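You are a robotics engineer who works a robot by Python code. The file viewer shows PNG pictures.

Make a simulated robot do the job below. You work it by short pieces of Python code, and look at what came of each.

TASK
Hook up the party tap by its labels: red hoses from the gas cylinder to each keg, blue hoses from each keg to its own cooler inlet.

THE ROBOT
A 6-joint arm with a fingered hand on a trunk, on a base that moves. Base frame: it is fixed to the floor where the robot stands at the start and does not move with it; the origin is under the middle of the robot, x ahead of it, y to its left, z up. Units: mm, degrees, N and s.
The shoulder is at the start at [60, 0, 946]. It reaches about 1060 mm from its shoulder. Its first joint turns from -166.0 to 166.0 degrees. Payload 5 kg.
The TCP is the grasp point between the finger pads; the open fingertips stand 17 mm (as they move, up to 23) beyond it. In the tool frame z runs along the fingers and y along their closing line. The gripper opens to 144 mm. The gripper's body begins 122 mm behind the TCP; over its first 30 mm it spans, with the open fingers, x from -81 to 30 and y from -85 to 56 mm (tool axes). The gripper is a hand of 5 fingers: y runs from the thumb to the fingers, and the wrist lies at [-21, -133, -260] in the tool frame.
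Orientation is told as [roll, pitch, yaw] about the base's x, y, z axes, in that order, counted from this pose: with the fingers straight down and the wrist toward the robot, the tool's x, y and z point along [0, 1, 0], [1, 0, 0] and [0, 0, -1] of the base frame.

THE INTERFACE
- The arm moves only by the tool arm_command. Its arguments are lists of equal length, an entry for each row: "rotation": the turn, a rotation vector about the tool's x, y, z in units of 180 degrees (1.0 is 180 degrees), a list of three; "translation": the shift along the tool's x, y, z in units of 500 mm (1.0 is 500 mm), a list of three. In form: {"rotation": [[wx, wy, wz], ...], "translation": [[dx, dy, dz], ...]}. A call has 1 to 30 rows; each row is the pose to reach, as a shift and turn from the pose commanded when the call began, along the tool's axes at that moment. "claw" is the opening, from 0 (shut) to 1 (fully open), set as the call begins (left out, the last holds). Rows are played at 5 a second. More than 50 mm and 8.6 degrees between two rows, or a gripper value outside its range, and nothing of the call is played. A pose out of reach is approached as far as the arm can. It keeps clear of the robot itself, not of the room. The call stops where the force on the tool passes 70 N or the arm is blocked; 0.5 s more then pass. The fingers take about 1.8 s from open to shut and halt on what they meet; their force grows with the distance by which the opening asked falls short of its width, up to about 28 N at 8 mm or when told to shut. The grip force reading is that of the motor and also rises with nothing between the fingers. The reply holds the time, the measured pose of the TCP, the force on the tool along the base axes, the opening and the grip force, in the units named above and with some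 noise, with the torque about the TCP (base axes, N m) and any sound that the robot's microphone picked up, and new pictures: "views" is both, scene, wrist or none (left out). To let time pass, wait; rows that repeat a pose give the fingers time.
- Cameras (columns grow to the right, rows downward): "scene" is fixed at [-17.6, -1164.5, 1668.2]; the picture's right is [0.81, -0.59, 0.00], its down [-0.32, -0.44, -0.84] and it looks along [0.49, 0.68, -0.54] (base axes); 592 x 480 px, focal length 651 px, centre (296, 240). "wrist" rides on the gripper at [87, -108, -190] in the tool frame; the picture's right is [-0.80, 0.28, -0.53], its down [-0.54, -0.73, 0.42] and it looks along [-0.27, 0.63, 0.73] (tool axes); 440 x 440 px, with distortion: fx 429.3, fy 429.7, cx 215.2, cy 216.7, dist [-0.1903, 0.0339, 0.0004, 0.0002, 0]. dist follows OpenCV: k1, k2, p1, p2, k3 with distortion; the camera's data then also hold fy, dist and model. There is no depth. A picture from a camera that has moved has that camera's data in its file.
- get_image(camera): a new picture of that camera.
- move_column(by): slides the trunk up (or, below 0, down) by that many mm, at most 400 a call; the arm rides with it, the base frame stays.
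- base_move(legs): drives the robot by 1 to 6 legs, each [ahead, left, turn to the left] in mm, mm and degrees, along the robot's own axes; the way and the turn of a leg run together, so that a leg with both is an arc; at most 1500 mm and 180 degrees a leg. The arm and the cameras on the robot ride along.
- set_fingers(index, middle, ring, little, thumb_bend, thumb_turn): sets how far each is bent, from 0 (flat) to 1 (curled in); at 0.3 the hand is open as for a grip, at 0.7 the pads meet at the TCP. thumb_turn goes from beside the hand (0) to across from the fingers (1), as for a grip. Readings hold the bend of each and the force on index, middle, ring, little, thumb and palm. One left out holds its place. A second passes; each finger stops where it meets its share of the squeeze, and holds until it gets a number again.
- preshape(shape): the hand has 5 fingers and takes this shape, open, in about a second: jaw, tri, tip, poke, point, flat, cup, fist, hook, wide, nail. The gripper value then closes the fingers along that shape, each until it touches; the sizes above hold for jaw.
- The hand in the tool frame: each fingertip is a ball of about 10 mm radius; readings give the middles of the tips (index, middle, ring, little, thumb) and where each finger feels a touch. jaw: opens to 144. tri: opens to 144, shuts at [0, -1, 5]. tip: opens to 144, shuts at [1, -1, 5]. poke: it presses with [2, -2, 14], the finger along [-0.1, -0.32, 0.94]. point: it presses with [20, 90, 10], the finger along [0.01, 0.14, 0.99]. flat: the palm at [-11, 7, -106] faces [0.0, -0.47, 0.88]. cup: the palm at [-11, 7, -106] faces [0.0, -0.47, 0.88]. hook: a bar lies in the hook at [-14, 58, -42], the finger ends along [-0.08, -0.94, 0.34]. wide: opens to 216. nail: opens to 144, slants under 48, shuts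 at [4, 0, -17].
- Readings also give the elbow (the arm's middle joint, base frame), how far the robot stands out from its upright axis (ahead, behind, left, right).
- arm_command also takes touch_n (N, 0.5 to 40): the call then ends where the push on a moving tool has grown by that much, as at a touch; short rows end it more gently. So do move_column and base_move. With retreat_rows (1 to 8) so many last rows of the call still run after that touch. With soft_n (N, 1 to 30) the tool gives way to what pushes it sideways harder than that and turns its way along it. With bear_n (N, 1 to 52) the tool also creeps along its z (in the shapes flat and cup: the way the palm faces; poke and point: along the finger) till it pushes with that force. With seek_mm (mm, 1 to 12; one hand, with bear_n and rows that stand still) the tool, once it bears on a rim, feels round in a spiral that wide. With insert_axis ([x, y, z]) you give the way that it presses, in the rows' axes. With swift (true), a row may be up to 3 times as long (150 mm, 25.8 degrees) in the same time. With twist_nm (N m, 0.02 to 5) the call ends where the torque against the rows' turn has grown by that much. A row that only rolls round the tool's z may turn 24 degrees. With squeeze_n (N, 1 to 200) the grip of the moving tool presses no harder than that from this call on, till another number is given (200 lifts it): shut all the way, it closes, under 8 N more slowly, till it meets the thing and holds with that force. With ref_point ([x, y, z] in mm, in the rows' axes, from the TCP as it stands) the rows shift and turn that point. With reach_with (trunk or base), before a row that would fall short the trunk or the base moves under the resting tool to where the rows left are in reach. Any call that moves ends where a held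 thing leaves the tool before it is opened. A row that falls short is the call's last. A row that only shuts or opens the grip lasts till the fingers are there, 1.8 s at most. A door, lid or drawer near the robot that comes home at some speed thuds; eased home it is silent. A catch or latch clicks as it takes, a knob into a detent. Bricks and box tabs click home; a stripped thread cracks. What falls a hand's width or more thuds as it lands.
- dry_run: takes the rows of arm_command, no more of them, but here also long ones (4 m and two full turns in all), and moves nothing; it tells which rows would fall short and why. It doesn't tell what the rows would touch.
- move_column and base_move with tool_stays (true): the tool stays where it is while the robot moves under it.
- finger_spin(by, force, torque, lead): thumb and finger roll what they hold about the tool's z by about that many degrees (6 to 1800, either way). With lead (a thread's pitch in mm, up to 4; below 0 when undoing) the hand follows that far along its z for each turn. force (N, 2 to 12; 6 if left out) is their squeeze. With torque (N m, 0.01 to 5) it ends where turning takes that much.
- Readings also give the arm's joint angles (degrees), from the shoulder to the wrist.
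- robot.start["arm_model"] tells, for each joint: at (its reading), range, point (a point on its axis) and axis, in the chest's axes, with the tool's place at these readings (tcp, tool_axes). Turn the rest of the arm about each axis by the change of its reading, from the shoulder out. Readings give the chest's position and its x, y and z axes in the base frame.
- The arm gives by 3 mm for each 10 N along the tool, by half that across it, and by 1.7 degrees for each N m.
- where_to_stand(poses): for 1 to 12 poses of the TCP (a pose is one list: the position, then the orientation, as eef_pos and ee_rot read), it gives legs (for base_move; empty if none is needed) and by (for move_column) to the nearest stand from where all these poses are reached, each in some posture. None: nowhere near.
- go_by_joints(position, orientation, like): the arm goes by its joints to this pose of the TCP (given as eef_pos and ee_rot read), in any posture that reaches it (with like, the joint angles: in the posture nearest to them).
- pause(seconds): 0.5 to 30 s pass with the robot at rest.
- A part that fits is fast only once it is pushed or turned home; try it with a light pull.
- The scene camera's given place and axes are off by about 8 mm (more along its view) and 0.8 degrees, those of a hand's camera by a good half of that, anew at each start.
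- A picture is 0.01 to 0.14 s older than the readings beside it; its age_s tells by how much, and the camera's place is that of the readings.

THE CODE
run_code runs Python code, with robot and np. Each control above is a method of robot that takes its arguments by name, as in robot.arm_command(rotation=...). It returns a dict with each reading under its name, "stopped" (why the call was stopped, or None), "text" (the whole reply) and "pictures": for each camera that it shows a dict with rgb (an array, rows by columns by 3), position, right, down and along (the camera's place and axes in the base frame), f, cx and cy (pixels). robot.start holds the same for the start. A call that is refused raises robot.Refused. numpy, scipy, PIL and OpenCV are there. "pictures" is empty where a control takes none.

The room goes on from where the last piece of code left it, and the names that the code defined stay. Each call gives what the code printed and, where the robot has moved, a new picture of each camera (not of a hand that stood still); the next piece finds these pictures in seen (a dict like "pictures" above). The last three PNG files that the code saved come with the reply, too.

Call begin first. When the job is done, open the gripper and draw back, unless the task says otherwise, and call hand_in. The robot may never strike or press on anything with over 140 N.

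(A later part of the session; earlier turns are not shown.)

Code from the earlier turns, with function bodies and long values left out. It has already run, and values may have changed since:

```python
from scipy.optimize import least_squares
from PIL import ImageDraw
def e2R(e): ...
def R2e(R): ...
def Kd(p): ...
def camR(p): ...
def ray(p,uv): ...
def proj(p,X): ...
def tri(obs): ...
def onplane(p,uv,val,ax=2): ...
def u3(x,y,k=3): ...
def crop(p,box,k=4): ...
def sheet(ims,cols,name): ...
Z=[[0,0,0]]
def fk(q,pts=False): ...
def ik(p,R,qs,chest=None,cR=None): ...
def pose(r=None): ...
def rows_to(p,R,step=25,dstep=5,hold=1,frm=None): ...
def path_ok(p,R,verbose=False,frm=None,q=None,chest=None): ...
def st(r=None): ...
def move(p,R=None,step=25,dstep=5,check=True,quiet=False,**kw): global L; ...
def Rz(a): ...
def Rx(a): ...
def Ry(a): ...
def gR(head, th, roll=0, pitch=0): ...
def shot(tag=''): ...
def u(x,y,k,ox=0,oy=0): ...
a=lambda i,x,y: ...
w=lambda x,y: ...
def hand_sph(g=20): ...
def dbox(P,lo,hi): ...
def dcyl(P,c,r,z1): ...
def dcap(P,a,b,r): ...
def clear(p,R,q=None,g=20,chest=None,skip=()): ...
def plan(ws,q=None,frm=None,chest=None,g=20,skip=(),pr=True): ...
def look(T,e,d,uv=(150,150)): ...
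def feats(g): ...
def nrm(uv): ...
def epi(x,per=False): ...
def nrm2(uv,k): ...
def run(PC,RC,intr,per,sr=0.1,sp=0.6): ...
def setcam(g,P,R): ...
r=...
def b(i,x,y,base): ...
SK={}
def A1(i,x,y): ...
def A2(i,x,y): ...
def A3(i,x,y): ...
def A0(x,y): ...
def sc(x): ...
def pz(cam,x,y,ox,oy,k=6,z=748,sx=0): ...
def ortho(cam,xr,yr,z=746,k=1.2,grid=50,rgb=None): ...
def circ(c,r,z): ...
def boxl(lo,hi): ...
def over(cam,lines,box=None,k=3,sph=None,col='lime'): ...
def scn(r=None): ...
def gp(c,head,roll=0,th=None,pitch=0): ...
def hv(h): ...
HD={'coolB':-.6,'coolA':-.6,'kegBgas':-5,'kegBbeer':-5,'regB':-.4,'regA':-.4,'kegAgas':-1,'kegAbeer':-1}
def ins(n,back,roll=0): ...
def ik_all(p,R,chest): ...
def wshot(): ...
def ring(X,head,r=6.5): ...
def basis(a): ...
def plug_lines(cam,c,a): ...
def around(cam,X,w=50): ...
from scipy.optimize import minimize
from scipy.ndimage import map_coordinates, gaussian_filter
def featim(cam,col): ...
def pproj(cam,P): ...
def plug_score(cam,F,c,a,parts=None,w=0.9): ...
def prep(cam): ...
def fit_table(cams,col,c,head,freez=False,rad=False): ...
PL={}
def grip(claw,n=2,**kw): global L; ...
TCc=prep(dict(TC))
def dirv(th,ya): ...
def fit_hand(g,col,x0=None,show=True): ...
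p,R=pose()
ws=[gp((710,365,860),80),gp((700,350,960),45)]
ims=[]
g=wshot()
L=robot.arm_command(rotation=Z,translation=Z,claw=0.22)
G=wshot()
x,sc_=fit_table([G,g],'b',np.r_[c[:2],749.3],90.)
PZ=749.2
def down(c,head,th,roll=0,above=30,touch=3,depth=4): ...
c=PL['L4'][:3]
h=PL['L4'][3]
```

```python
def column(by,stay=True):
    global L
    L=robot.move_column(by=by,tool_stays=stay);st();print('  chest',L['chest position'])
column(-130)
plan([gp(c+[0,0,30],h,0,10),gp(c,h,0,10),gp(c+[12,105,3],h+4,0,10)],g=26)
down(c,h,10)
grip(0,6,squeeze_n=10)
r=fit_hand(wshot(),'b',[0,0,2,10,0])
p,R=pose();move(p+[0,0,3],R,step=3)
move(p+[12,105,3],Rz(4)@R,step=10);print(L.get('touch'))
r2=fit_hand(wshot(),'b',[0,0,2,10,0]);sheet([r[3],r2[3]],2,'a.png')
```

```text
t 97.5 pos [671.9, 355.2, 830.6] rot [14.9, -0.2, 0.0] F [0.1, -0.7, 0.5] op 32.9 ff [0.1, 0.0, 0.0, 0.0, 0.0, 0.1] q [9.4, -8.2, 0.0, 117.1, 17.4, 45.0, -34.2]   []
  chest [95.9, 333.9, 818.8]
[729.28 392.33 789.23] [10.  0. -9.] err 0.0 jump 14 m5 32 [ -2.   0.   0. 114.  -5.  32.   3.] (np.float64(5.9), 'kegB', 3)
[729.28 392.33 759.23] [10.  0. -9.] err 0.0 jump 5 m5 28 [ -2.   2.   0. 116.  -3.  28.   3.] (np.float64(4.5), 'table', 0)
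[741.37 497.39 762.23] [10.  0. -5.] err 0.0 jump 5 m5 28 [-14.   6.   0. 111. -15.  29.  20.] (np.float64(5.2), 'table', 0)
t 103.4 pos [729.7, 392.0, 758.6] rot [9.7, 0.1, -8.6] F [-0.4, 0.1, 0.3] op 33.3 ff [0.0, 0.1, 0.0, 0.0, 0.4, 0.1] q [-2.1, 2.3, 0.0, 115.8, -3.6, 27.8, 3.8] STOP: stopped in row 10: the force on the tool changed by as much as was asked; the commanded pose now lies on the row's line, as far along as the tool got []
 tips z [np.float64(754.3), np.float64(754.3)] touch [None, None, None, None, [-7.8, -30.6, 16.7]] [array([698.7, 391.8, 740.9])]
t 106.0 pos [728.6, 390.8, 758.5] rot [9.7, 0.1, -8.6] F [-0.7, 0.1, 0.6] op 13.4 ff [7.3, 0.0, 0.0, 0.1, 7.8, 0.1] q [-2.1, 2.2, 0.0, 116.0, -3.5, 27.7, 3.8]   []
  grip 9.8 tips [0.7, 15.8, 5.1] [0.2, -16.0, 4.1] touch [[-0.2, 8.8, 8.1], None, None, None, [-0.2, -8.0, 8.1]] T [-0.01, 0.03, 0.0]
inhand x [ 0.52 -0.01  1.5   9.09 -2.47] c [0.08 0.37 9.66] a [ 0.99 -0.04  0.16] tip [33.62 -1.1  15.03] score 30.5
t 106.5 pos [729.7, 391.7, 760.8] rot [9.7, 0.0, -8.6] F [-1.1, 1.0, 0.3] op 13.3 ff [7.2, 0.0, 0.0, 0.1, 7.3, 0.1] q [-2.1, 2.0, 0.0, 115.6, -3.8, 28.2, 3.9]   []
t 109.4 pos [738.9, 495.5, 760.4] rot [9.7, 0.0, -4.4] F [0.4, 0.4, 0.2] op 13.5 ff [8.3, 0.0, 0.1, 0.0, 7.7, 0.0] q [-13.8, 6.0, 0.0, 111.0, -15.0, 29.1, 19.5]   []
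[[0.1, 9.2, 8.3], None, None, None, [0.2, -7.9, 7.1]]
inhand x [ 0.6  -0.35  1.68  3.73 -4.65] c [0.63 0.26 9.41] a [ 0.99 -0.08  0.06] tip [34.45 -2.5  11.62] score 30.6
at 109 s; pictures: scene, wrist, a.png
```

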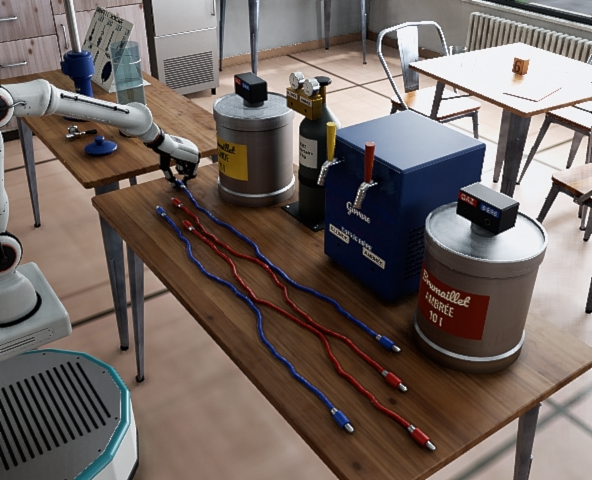

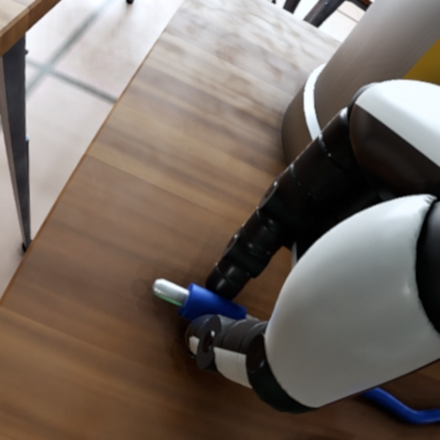

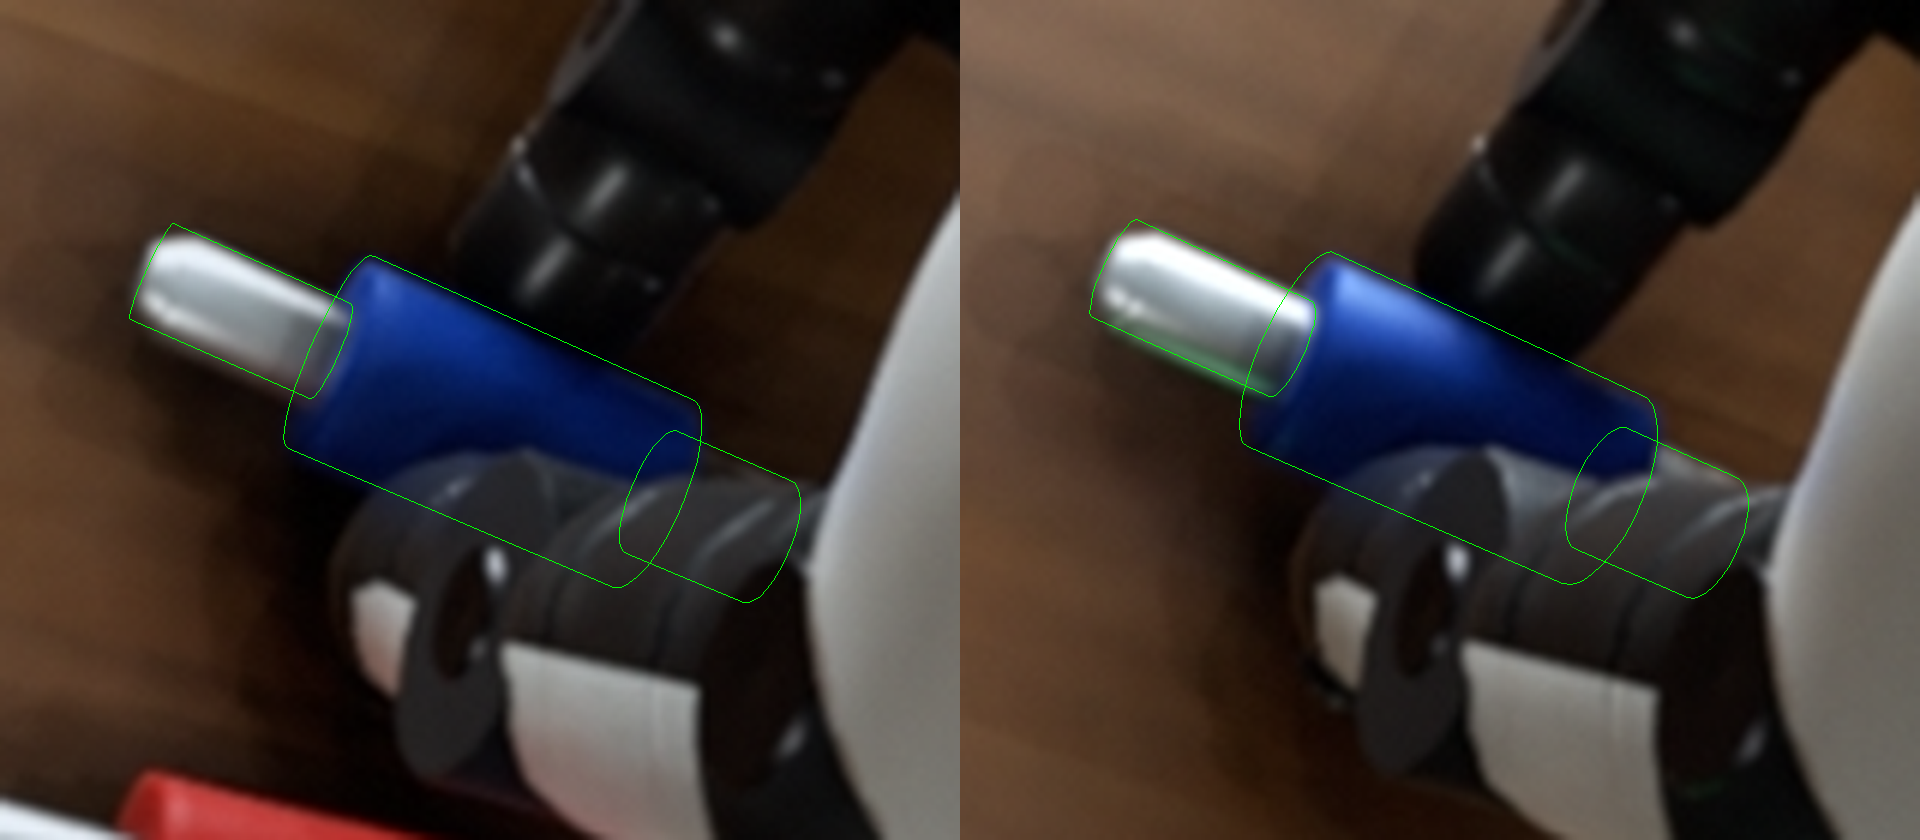

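```python
p,R=pose();move(p-[0,0,1.5],R,step=2)
cw=p+R@r2[0];print(cw)
grip(0.22,3)
move(p+[-50,-30,70],R)
L=robot.preshape(shape='nail')
grip(0.24,6)
G=wshot();x,sc_=fit_table([G],'b',np.r_[cw[:2],PZ],87.);print(x,sc_);PL['L4']=x
c=x[:3];h=x[3]
GP=np.array([3,-0.5,-16.])
down(c,h,15,depth=6)
g=wshot()
sheet([over(G,plug_lines(G,x[:3],hv(x[3])),around(G,x[:3],75),6),over(g,plug_lines(g,x[:3],hv(x[3])),around(g,x[:3],75),6)],2,'a.png')
```

```text
t 109.8 pos [739.5, 496.3, 760.2] rot [9.7, -0.1, -4.4] F [-0.2, -0.1, -1.0] op 13.5 ff [8.3, 0.1, 0.1, 0.1, 7.8, 0.1] q [-13.8, 6.0, 0.0, 111.1, -14.9, 28.9, 19.5]   []
[739.32 497.68 751.23]
t 111.6 pos [739.5, 496.2, 760.3] rot [9.7, -0.1, -4.4] F [0.3, 0.0, -0.4] op 31.7 ff [0.0, 0.1, 0.0, 0.0, 0.0, 0.0] q [-13.8, 6.0, 0.0, 111.1, -14.9, 28.9, 19.5]   []
  grip 0.1 tips [-0.4, 25.5, 6.3] [-0.3, -27.3, 4.4] touch None T [-0.01, 0.0, -0.04]
t 112.9 pos [689.0, 465.6, 831.6] rot [9.7, 0.1, -4.6] F [1.0, 0.1, -0.3] op 31.7 ff [0.0, 0.0, 0.0, 0.0, 0.1, 0.1] q [-11.4, -6.2, 0.0, 114.2, -13.4, 39.5, 10.8]   []
t 116.4 pos [689.0, 465.3, 831.9] rot [9.7, 0.2, -4.6] F [0.3, -0.3, -0.1] op 35.8 ff [0.0, 0.0, 0.1, 0.1, 0.0, 0.0] q [-11.4, -6.2, 0.0, 114.0, -13.4, 39.8, 10.6]   []
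  grip 0.1 tips [3.6, 28.1, -16.2] [3.1, -29.2, -18.3] touch None T [0.01, 0.0, 0.0]
[739.95 496.9  749.2   88.06   0.     0.     0.     0.     0.  ] 32.29015180285187
t 122.1 pos [740.9, 497.5, 735.1] rot [14.9, 0.0, -2.2] F [0.4, 0.5, 2.6] op 33.8 ff [1.2, 0.0, 0.0, 0.1, 1.2, 0.0] q [-10.5, 7.7, 0.0, 113.9, 6.7, 22.5, 1.5] STOP: stopped in row 9: the force on the tool changed by as much as was asked; the commanded pose now lies on the row's line, as far along as the tool got []
 tips z [np.float64(751.0), np.float64(752.0)] touch [[-4.3, 20.9, -6.7], None, None, None, [-3.3, -19.5, -6.1]] [array([761.6, 490.8, 740.5]), array([721.2, 493.5, 740.1])]
at 122 s; pictures: scene, wrist, a.png
```

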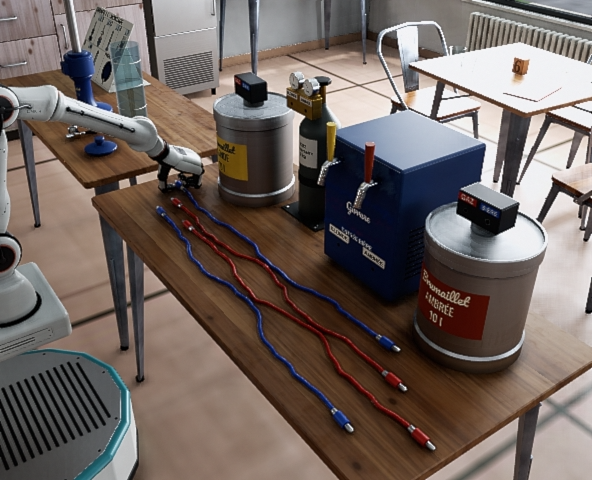

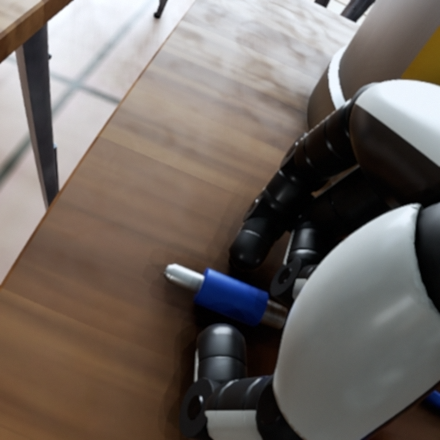

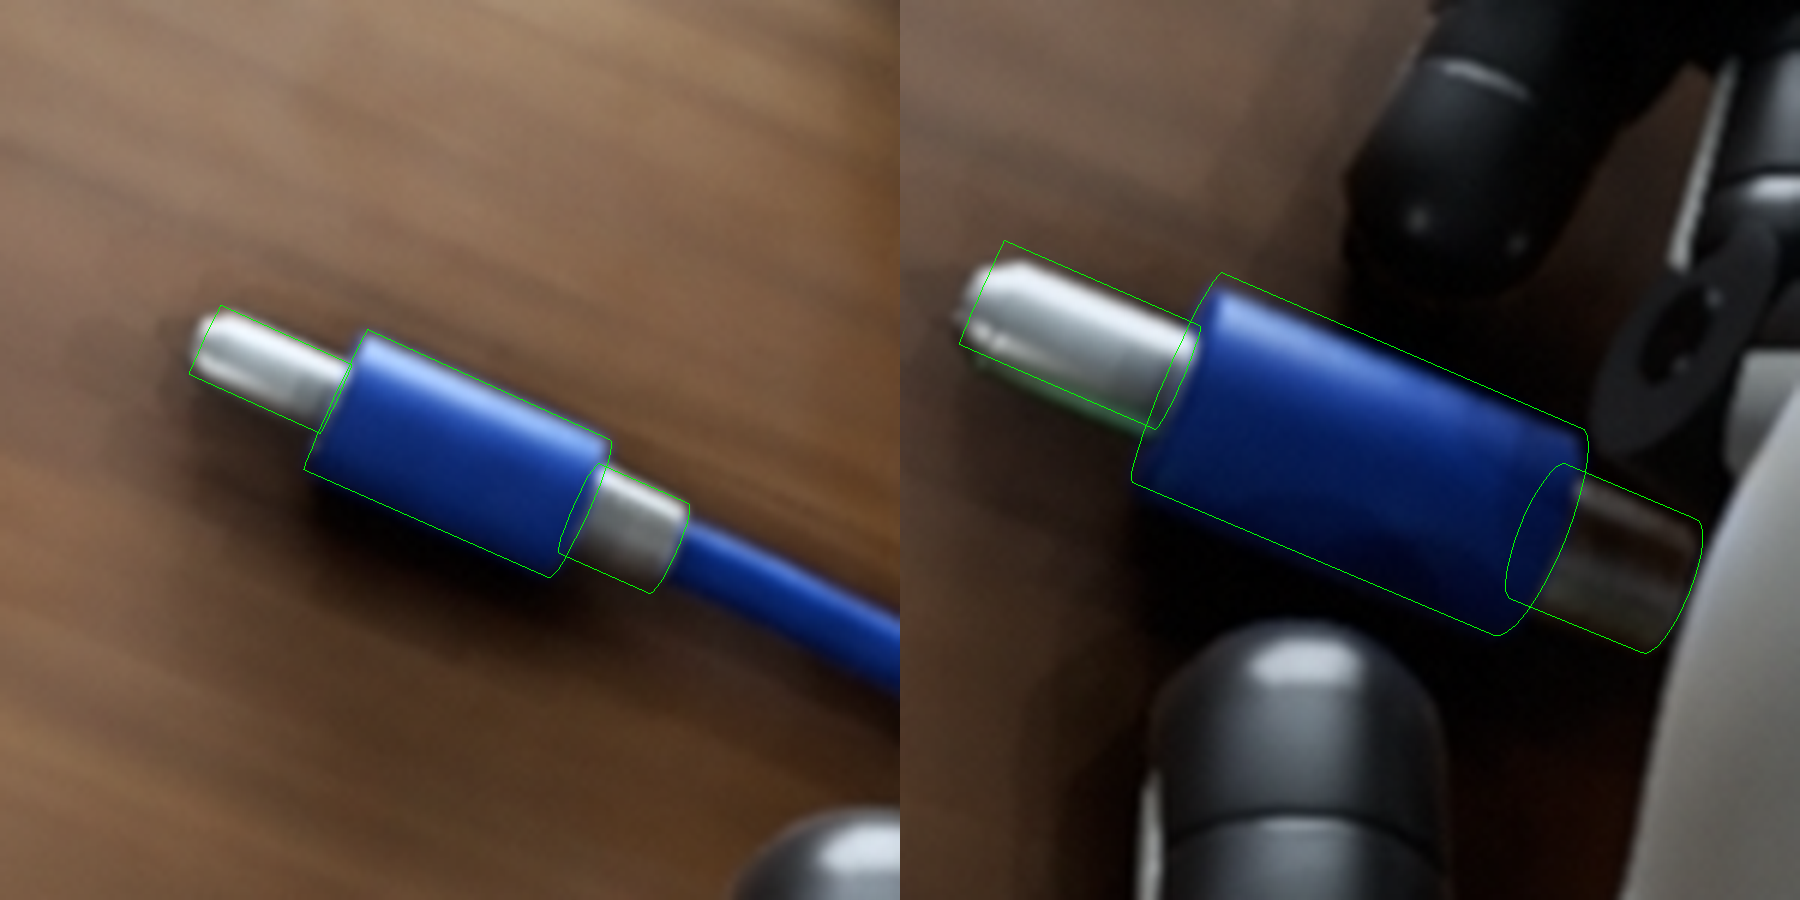

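```python
grip(0,6,squeeze_n=6)
grip(0,8,squeeze_n=200)
def fit_hand(g,col,th=15,x0=None,box=(140,230,300,370),k=6,off=2):
    cam=dict(TCc);cam['rgb']=g['rgb'];F=featim(cam,col);Lr=g['L']
    ft=np.array(Lr['fingertips']);mid=(ft[0]+ft[4])/2
    def unpack(x):
        a=dirv(x[3],x[4]);n=np.array([-np.sin(np.radians(x[3])),0,np.cos(np.radians(x[3]))]);return mid+a*x[0]+np.array([0,x[1],0])+n*x[2],a
    best=None
    for x in ([np.array(x0,float)] if x0 is not None else [np.array([0,0,off,th+d,0.]) for d in(0,-15)]):
      for w in(3,1.8,1):
        f=lambda y:-plug_score(cam,F,*unpack(y),w=w)+0.5*(y[1]/0.8)**2+0.5*((y[2]-off)/1.5)**2+0.5*(y[4]/5)**2
        s=minimize(f,x,method='Nelder-Mead',options=dict(initial_simplex=np.r_[[x],x+np.diag([1,.5,.5,3,2])*w],xatol=.03,fatol=.01,maxfev=1500));x=s.x
      if best is None or s.fun<best.fun: best=s
    x=best.x;c,a=unpack(x);print('inhand x',x,'c',c,'tip',c+34*a,'score',round(-best.fun,1))
    return c,a,x,over(cam,plug_lines(cam,c,a),box,k)
r=fit_hand(wshot(),'b')
p,R=pose();move(p+[0,0,30],R,step=6);print(L.get('touch'),L['fingertips'])
grip(0,8)
r2=fit_hand(wshot(),'b');sheet([r[3],r2[3]],2,'a.png')
```

```text
t 123.8 pos [741.2, 496.8, 735.3] rot [14.9, 0.1, -2.2] F [0.0, 0.1, 1.3] op 11.5 ff [5.0, 0.0, 0.0, 0.0, 5.8, 0.1] q [-10.5, 7.8, 0.0, 114.0, 6.8, 22.4, 1.4]   []
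  grip 3.4 tips [4.7, 14.3, -15.3] [3.6, -20.1, -17.7] touch [[3.9, 5.7, -15.9], None, None, None, [2.2, -12.1, -14.2]] T [0.0, 0.03, 0.0]
t 125.5 pos [741.3, 496.7, 735.5] rot [14.9, 0.1, -2.2] F [-0.7, 1.2, 0.9] op 10.3 ff [11.3, 0.1, 0.0, 0.0, 11.8, 0.1] q [-10.5, 7.8, 0.0, 113.9, 6.8, 22.4, 1.4]   []
  grip 12.9 tips [4.9, 13.5, -15.8] [3.3, -19.1, -18.7] touch [[4.2, 6.5, -14.7], None, None, None, [1.7, -10.8, -14.4]] T [-0.02, 0.01, 0.01]
inhand x [ 0.21 -0.2   2.52 14.26 -4.81] c [  3.68  -3.01 -14.76] tip [36.51 -5.87 -6.41] score 31.0
t 127.1 pos [739.9, 498.1, 763.2] rot [14.9, 0.0, -2.2] F [-0.1, 0.2, -0.8] op 10.2 ff [11.3, 0.0, 0.1, 0.0, 11.0, 0.0] q [-10.5, 5.7, 0.0, 111.9, 3.5, 27.0, 2.5]   []
[[4.6, 5.7, -15.1], None, None, None, [2.7, -10.2, -15.6]] [[4.9, 13.5, -15.8], [-11.2, -4.3, -82.7], [-36.1, -6.7, -92.3], [-52.5, -8.1, -100.4], [3.3, -19.1, -18.7]]
t 128.8 pos [739.9, 498.2, 763.0] rot [14.9, 0.1, -2.2] F [0.8, 0.0, -0.6] op 10.2 ff [11.3, 0.0, 0.0, 0.0, 11.0, 0.1] q [-10.5, 5.8, 0.0, 111.9, 3.6, 27.1, 2.4]   []
  grip 12.7 tips [4.9, 13.5, -15.8] [3.3, -19.1, -18.7] touch [[4.5, 6.1, -14.5], None, None, None, [3.3, -10.9, -17.2]] T [0.01, 0.0, 0.0]
inhand x [ 0.2  -0.32  3.42 11.29 -4.52] c [  3.62  -3.13 -13.86] tip [36.86 -5.81 -7.22] score 28.0
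at 129 s; pictures: scene, wrist, a.png
```

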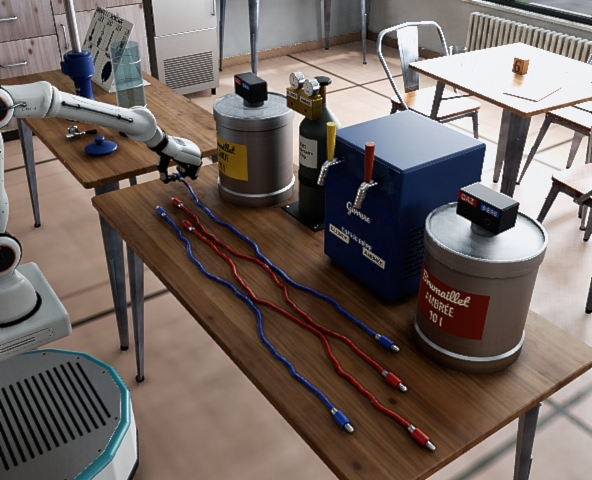

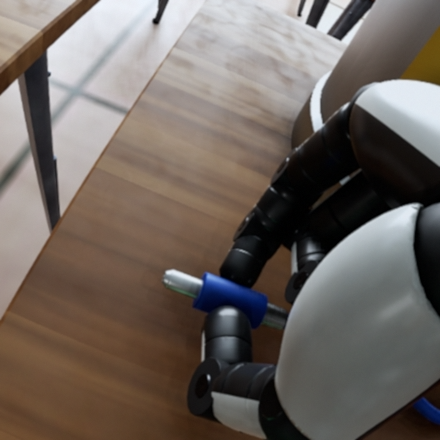

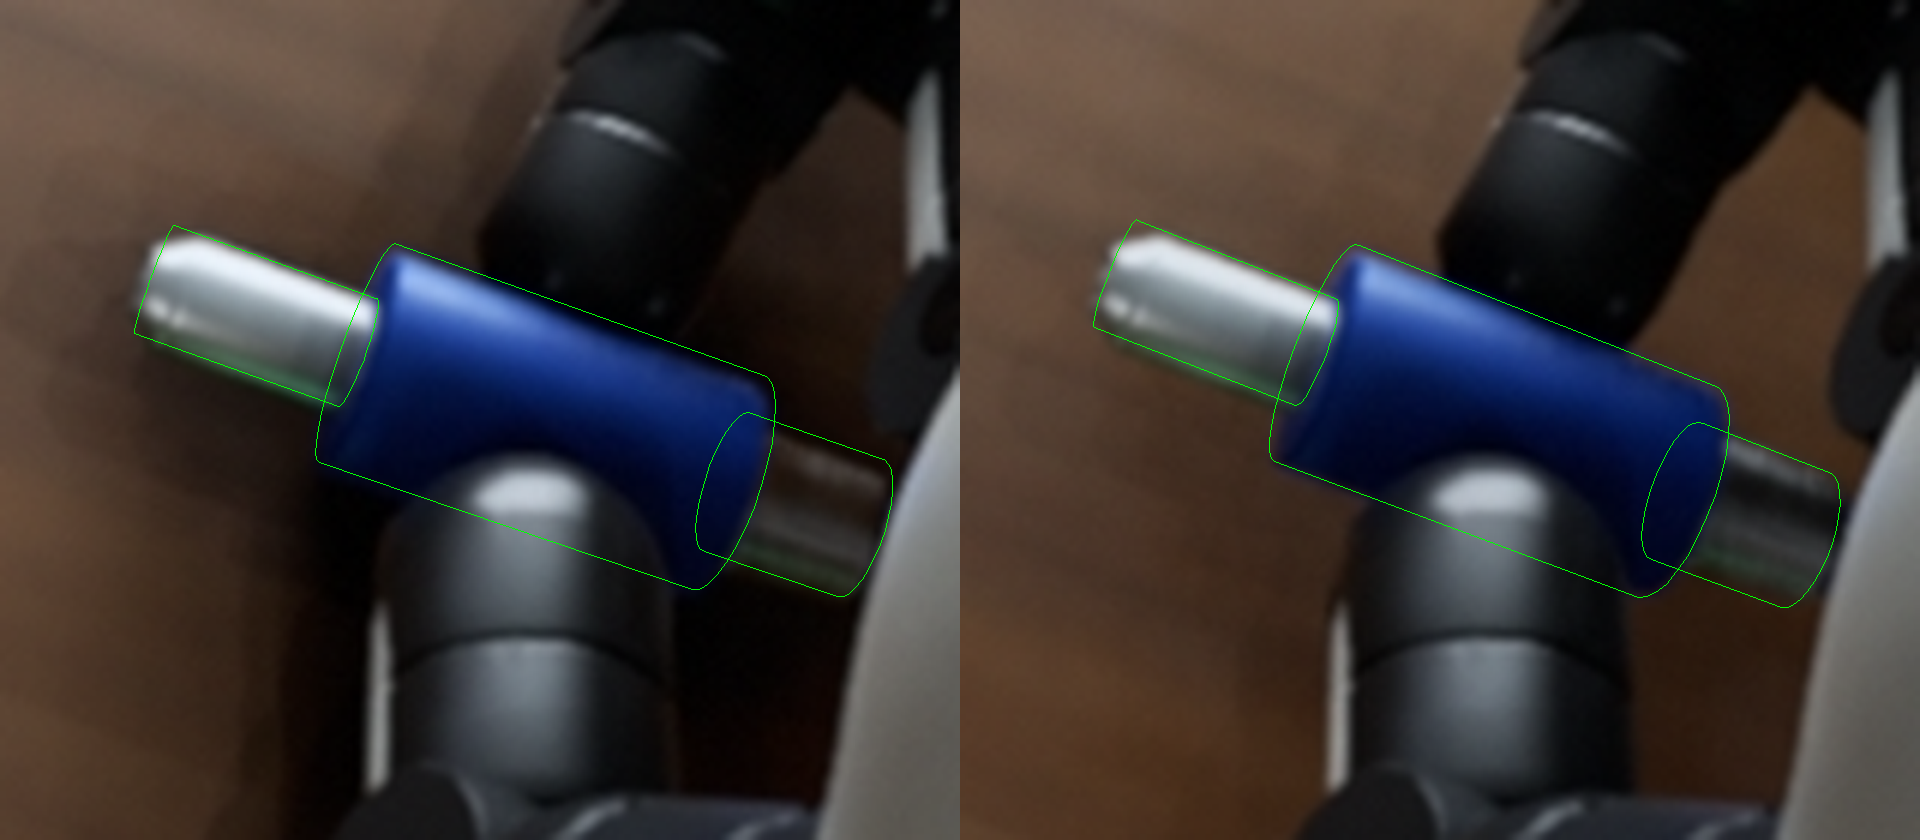

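```python
def hand_sph(g=17):
    S=[(5,g,-16,10),(8,g+20,-25,11),(10,50,-45,12),(14,50,-88,14),(3,-g,-18,10),(3,-g-27,-17,12),(0,-58,-55,15),(0,-50,-100,28),(0,-55,-140,30),
       (-13,34,-42,11),(-37,34,-47,11),(-60,30,-50,11),(-13,2,-48,11),(-36,2,-58,11),(-57,2,-64,11),(-66,40,-95,14),(-40,46,-92,14),(-12,48,-90,14),
       (-60,5,-125,22),(5,10,-125,24),(-55,-35,-155,26),(-21,-55,-170,42),(-21,-95,-208,48),(-21,-133,-260,62),(87,-106,-186,28),(50,-100,-200,22)]
    return np.array(S,float)
GP=np.array([3.7,-3,-14.5]);TH=15
ws=[gp((725,470,850),75),gp((720,420,930),50)]
plan(ws,g=17)
ims=[]
for w_ in ws:
    move(*w_,step=12,dstep=3);print(L.get('touch'))
    if L['stopped']: break
    r1=fit_hand(wshot(),'b',10);ims.append(r1[3])
sheet(ims,2,'a.png')
```

```text
[727.94 469.4  835.04] [ 15.   0. -15.] err 0.0 jump 10 m5 30 [-12.  -2.   0. 110. -18.  38.  27.] (np.float64(27.9), 'kegB', 16)
[722.41 418.21 915.04] [ 15.   0. -40.] err 0.0 jump 9 m5 43 [-14.  -5.   0. 102. -44.  61.  54.] (np.float64(33.0), 'kegB', 2)
t 130.7 pos [728.7, 468.5, 833.7] rot [15.5, 0.0, -14.6] F [-0.3, 0.1, -0.1] op 8.8 ff [12.4, 0.1, 0.0, 0.0, 11.8, 0.0] q [-11.1, -1.9, 0.0, 110.3, -16.7, 37.4, 25.8]   []
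[[3.8, 6.2, -14.8], None, None, None, [3.3, -11.2, -14.4]]
inhand x [-0.29 -0.29  2.75 10.09 -5.14] c [  4.18  -2.66 -13.69] tip [37.52 -5.71 -7.76] score 27.9
t 133.3 pos [722.3, 417.4, 919.3] rot [14.7, -0.2, -40.2] F [0.3, 0.3, -0.3] op 8.9 ff [12.0, 0.0, 0.0, 0.0, 11.7, 0.0] q [-14.6, -4.8, 0.0, 101.5, -44.5, 61.9, 53.5]   []
[[3.2, 4.6, -14.6], None, None, None, [4.1, -11.2, -15.2]]
inhand x [ 0.05 -0.56  2.81 10.6  -3.89] c [  4.49  -2.97 -13.58] tip [37.83 -5.27 -7.34] score 32.4
at 133 s; pictures: scene, wrist, a.png
```

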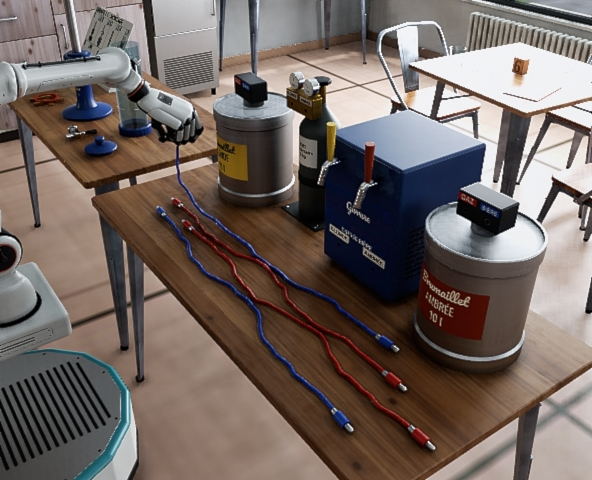

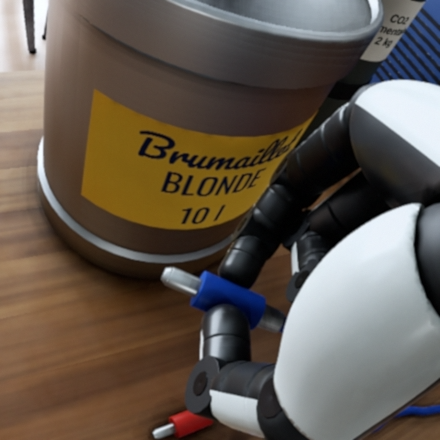

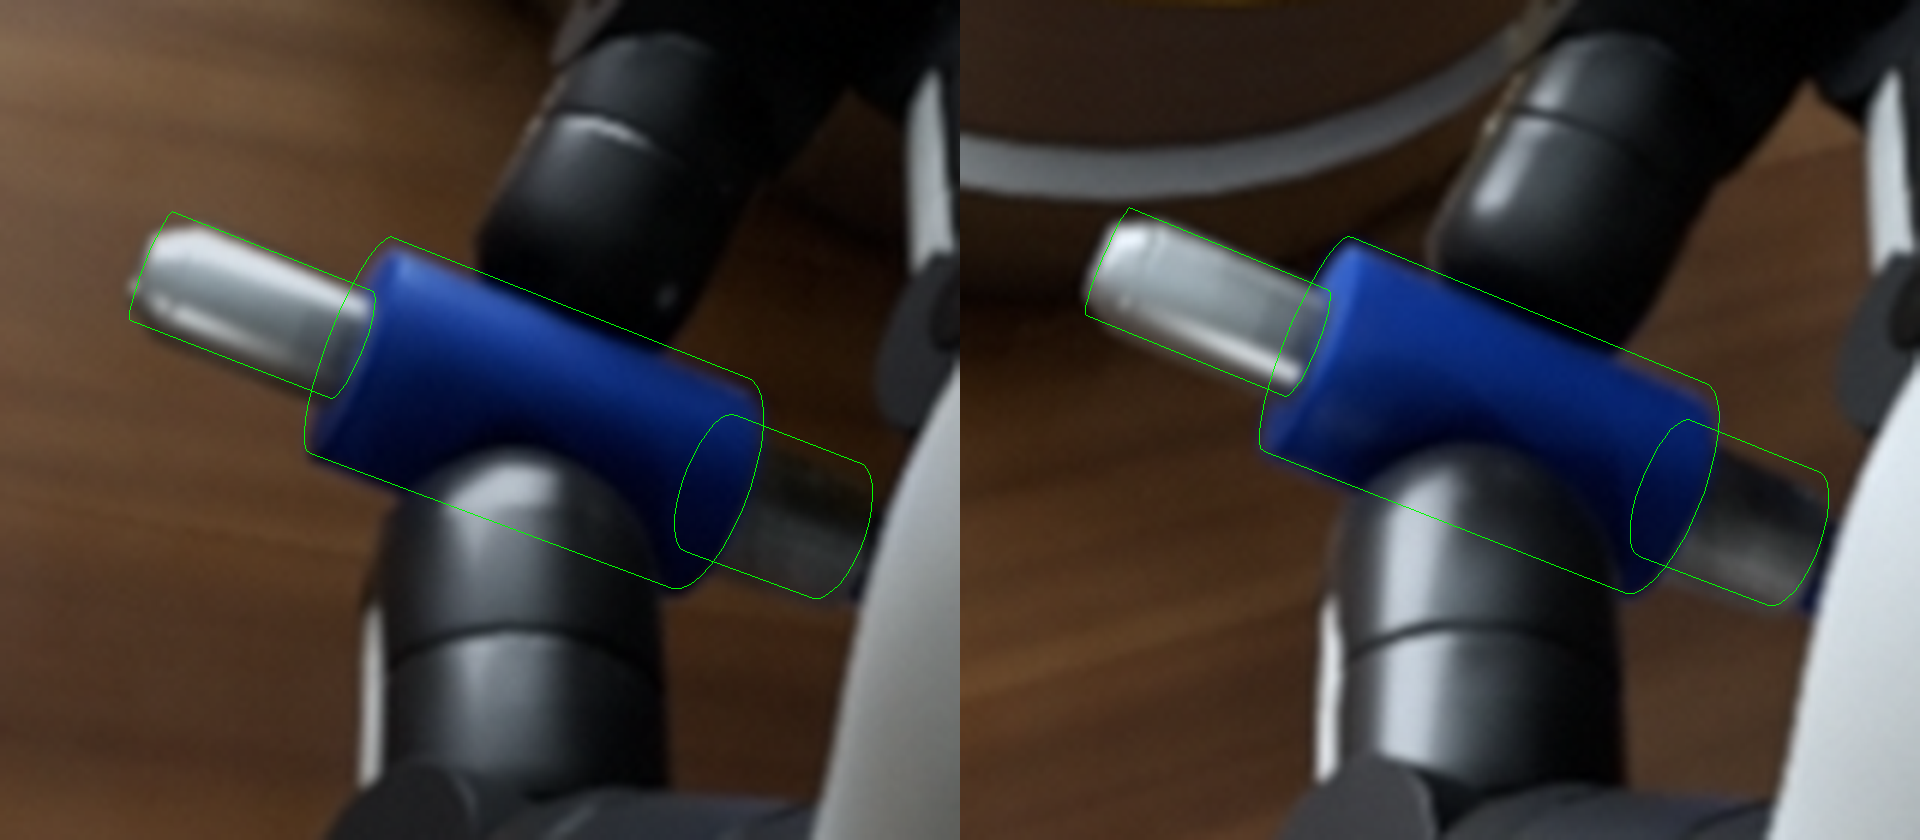

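```python
def aim(n,back,c,a,roll=0,d=(0,0),dh=0,dp=0):
    a=a/np.linalg.norm(a);y=np.array([0,1.,0]);y=y-a*(y@a);y/=np.linalg.norm(y);T=np.c_[a,y,np.cross(a,y)]
    W=Rz(HD[n]+dh)@Ry(dp)@Rx(roll)@np.diag([1,-1,-1.]);R=W@T.T
    ax=hv(HD[n]);lat=np.array([-ax[1],ax[0],0])
    return SK[n]-ax*back+lat*d[0]+np.array([0,0,d[1]])-R@(c+34*a),R
def rel(n,g,c,a):
    p,R=g['tcp'];ax=hv(HD[n]);lat=np.array([-ax[1],ax[0],0]);t=p+R@(c+34*a)-SK[n];aw=R@a
    print(' tip depth %.1f left %.1f up %.1f | axis left %.1f up %.1f deg'%(t@ax,t@lat,t[2],np.degrees(np.arcsin(aw@lat)),np.degrees(np.arcsin(aw[2]))))
    return np.array([t@ax,t@lat,t[2]])
column(150,False)
c,a=r1[:2]
ws=[gp((735,370,1075),20,th=10),aim('kegBbeer',45,c,a)]
plan(ws+[aim('kegBbeer',-18,c,a)],g=17)
for w_ in ws:
    move(*w_,step=12,dstep=3);print(L.get('touch'))
    if L['stopped']: break
g=wshot();r1=fit_hand(g,'b',10);rel('kegBbeer',g,*r1[:2])
S=scn()
p,R=g['tcp']
sheet([r1[3],over(g,[ring(SK[n],HD[n]) for n in('kegBbeer','kegBgas')],around(g,SK['kegBbeer'],70),6),over(S,plug_lines(S,p+R@r1[0],R@r1[1]),around(S,SK['kegBbeer']-[40,0,0],45),9)],2,'a.png')
```

```text
t 135.9 pos [722.0, 417.4, 1066.7] rot [14.6, -0.1, -40.0] F [0.4, 0.4, -0.5] op 8.9 ff [11.8, 0.0, 0.0, 0.0, 11.6, 0.0] q [-14.5, -4.8, 0.0, 101.3, -44.4, 62.1, 53.2]   []
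  chest [94.6, 336.0, 966.2]
[ 734.97  366.8  1060.08] [ 10.   0. -70.] err 0.0 jump 6 m5 67 [-16.   6.   0.  89. -64.  89.  70.] (np.float64(74.1), 'kegB', 0)
[ 811.14  336.55 1041.6 ] [ 11.   0. -99.] err 0.0 jump 8 m5 94 [-14.  31.   0.  58. -78. 118.  74.] (np.float64(28.9), 'kegB', 5)
[ 873.9   331.06 1041.6 ] [ 11.   0. -99.] err 0.0 jump 18 m5 122 [-12.  49.   0.  29. -87. 131.  57.] (np.float64(0.5), 'cplB', 5)
t 138.4 pos [735.2, 368.2, 1062.5] rot [10.4, -0.1, -70.2] F [0.1, 0.6, -1.2] op 9.6 ff [11.8, 0.0, 0.0, 0.0, 12.1, 0.0] q [-16.5, 6.2, 0.0, 89.0, -64.1, 89.8, 70.1]   []
[[3.5, 5.4, -13.5], None, None, None, [3.1, -11.1, -15.0]]
t 141.3 pos [810.4, 336.2, 1038.9] rot [10.1, -0.1, -98.6] F [0.2, 0.8, -0.1] op 8.1 ff [11.6, 0.1, 0.0, 0.0, 12.1, 0.0] q [-13.6, 30.9, 0.0, 58.4, -77.8, 117.9, 73.3]   []
[[4.2, 6.0, -12.8], None, None, None, [3.9, -11.5, -15.1]]
inhand x [-0.25 -0.26  3.41 21.    0.88] c [  2.84  -3.26 -13.31] tip [34.58 -2.74 -1.13] score 20.2
 tip depth -48.0 left -2.9 up -9.0 | axis left -4.4 up -10.9 deg
at 142 s; pictures: scene, wrist, a.png
```

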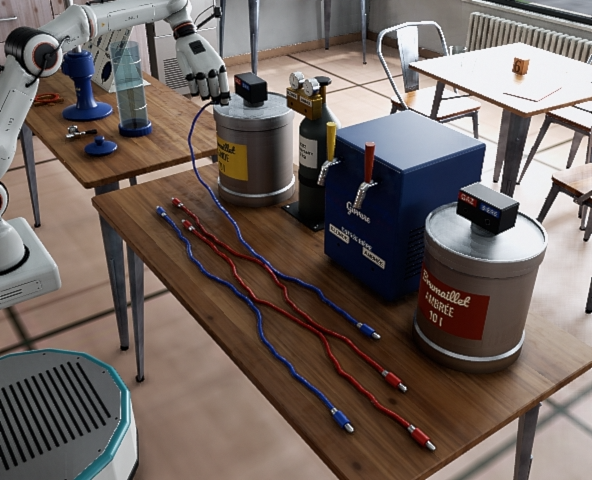

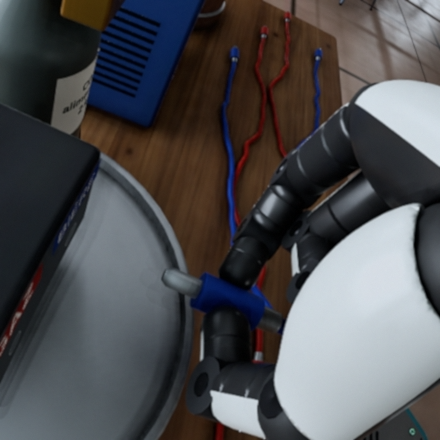

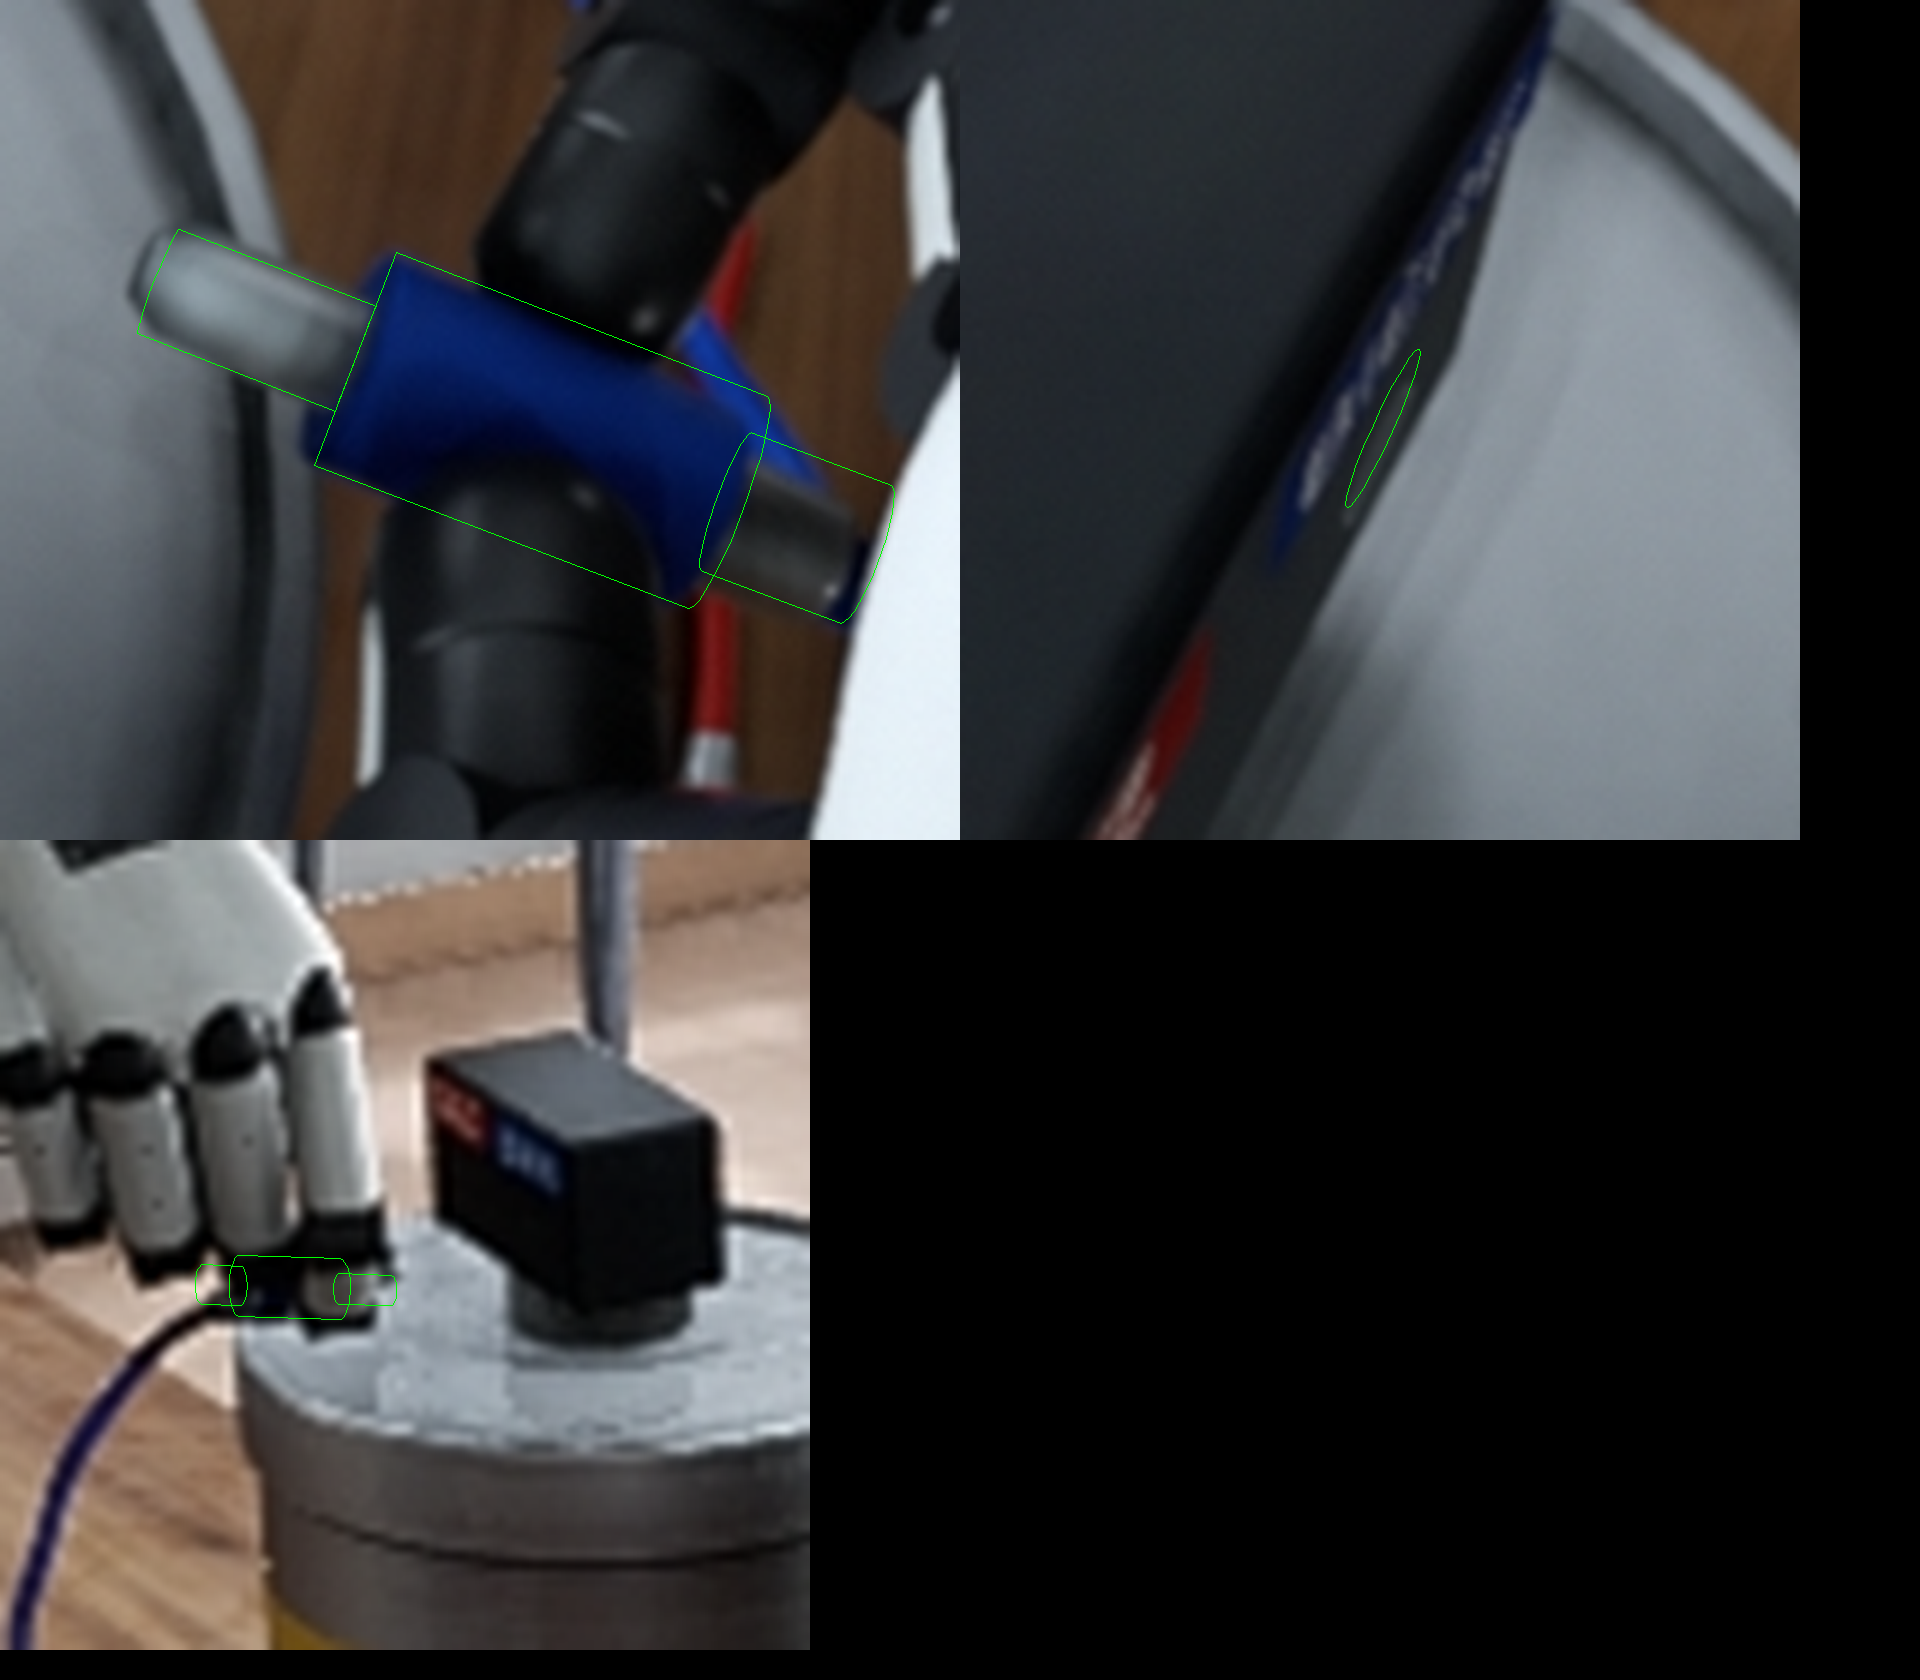

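```python
RB=9.0;RP=4.5;RF=5.9
def contour(cam,c,a):
    v=cam['position']-c;fw=v@a;v=v-a*fw;D=np.linalg.norm(v);v/=D;e=np.cross(a,v);P=[];N=[];T=[]
    def side(s0,s1,r,n,t):
        k=r/D
        for sg in(1,-1):
            nn=sg*e*np.sqrt(1-k*k)+v*k
            for s in np.linspace(s0,s1,n): P.append(c+a*s+nn*r);N.append(nn);T.append(t)
    side(-14.5,14.5,RB,16,1);side(20,30,RP,8,0);side(-26,-20,RF,4,0)
    for sE,sg,rs in((16,1,RP),(-16,-1,RF)):
        if fw*sg<sE*sg:
            for t in np.linspace(-1.1,1.1,9): P.append(c+a*sE+RB*(v*np.cos(t)+e*np.sin(t)));N.append(a*sg);T.append(2)
        else:
            for t in np.linspace(-.9,.9,5): P.append(c+a*sE+rs*(v*np.cos(t)+e*np.sin(t)));N.append(a*sg);T.append(2)
            for t in(-1.9,1.9,-2.1,2.1): P.append(c+a*sE+RB*(v*np.cos(t)+e*np.sin(t)));N.append(a*sg);T.append(2)
    sg=-1 if fw>34 else 1
    for t in np.linspace(-.6,.6,4): P.append(c+a*33.8+2.7*(sg*v*np.cos(t)+e*np.sin(t)));N.append(a);T.append(3)
    return np.array(P),np.array(N),np.array(T)
def edges(cam,col,c,a,rng,mask=None):
    I=np.sqrt(cam['rgb'].astype(float)/255);J=cam['rgb'].astype(float)
    B=(J[...,2]-(J[...,0]+J[...,1])/2) if col=='b' else (J[...,0]-1.6*J[...,1]);B=np.clip(B,0,None)
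    P,N,T=contour(cam,c,a);uv=pproj(cam,P);n=pproj(cam,P+N*.2)-uv
    ax=pproj(cam,P+a*.2)-uv;ax/=np.linalg.norm(ax,axis=1,keepdims=True)
    n=np.where((T<2)[:,None],n-ax*(n*ax).sum(1,keepdims=True),n);n/=np.linalg.norm(n,axis=1,keepdims=True)
    ts=np.arange(-rng-1,rng+1.01,.25);Q=uv[:,None]+n[:,None]*ts[None,:,None]
    sm=lambda f:map_coordinates(f,[Q[...,1],Q[...,0]],order=1,mode='nearest')
    Bp=sm(B);Ip=np.stack([sm(I[...,k]) for k in range(3)],-1)
    gB=(Bp[:,:-8]-Bp[:,8:])/(Bp[:,:-8]+25);gB=(Bp[:,:-8]-Bp[:,8:])*(Bp[:,8:]<0.6*Bp[:,:-8]+3)/25
    gI=np.linalg.norm(Ip[:,:-8]-Ip[:,8:],axis=2)*6
    G=np.where(((T==1)|(T==2))[:,None],gB,gI);tt=ts[4:-4];Gw=G*np.exp(-.5*(tt/(rng*.8))**2)
    k=Gw.argmax(1);ii=np.arange(len(k))
    win=np.abs(np.arange(len(tt))[None]-k[:,None])<=4;Wt=np.clip(G-0.6*G[ii,k][:,None],0,None)*win
    off=(Wt*tt).sum(1)/(Wt.sum(1)+1e-9);w=np.clip(G[ii,k],0,1)*(G[ii,k]>.25)
    tgt=uv+n*off[:,None]
    if mask is not None: w=w*mask(tgt)
    return tgt,n,w
def thumbmask(cam,ft):
    A=pproj(cam,np.array([ft[4],ft[4]+[0,-25,0]]));r=10.5*cam['f']/np.linalg.norm(ft[4]-cam['position'])
    def m(uv):
        t=np.clip((uv-A[0])@(A[1]-A[0])/((A[1]-A[0])@(A[1]-A[0])),0,1);return np.linalg.norm(uv-A[0]-t[:,None]*(A[1]-A[0]),axis=1)>r+1.5
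    return m
def fit_hand(g,col,th=15,x0=None,box=(140,230,300,370),k=6,off=2.5,yaw0=-3):
    cam=dict(TCc);cam['rgb']=g['rgb'];ft=np.array(g['L']['fingertips']);mid=(ft[0]+ft[4])/2;mk=thumbmask(cam,ft)
    def unpack(x):
        a=dirv(x[3],x[4]);n=np.array([-np.sin(np.radians(x[3])),0,np.cos(np.radians(x[3]))]);return mid+a*x[0]+np.array([0,x[1],0])+n*x[2],a
    best=None
    for x in ([np.array(x0,float)] if x0 is not None else [np.array([s_,0,off,th+d,yaw0],float) for d in(0,-10,10) for s_ in(0,4)]):
        for rng in(7,5,3,2,2):
            tgt,n,w=edges(cam,col,*unpack(x),rng,mk)
            def f(y): return np.r_[((pproj(cam,contour(cam,*unpack(y))[0])-tgt)*n).sum(1)*w/.5,y[1]/.7,(y[2]-off)/1.5,(y[4]-yaw0)/3]
            s=least_squares(f,x,loss='soft_l1',max_nfev=8);x=s.x
        sc=(w*np.exp(-.5*(((pproj(cam,contour(cam,*unpack(x))[0])-tgt)*n).sum(1)/.7)**2)).sum()
        if best is None or sc>best[0]: best=(sc,x,s,tgt,w)
    sc,x,s,tgt,w=best;c,a=unpack(x);sd=np.sqrt(np.diag(np.linalg.inv(s.jac.T@s.jac)))
    print('inhand x',x,'sd',sd,'tip',c+34*a,'score',round(sc,1))
    im=over(cam,plug_lines(cam,c,a),box,k);d=ImageDraw.Draw(im)
    for t_,w_ in zip(tgt,w):
        if w_>0: q=(t_+.5-box[:2])*k;d.ellipse((*(q-2),*(q+2)),fill='yellow')
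    return c,a,x,im
PARTS=[(16,34,RP),(-16,16,RB),(-28,-16,RF)]
r1=fit_hand(g,'b',10)
column(120)
g=wshot();r2=fit_hand(g,'b',10);rel('kegBbeer',g,*r2[:2])
sheet([r1[3],r2[3]],2,'a.png')
```

```text
inhand x [-0.88  0.49  6.66  7.56 -4.15] sd [0.2  0.38 0.64 1.11 0.61] tip [36.17 -4.91 -5.45] score 46.5
t 144.0 pos [810.1, 336.4, 1038.7] rot [10.3, -0.2, -98.6] F [-1.0, 0.5, -0.8] op 8.2 ff [11.1, 0.1, 0.0, 0.0, 11.8, 0.0] q [-13.6, 31.8, 0.0, 74.0, -68.8, 99.6, 92.6]   []
  chest [96.7, 336.1, 1086.5]
inhand x [-0.63  0.52  7.21  6.69 -4.67] sd [0.2  0.36 0.62 1.11 0.6 ] tip [35.99 -4.95 -5.46] score 43.2
 tip depth -47.6 left 0.1 up -5.6 | axis left 1.1 up 3.6 deg
at 144 s; pictures: scene, wrist, a.png
```

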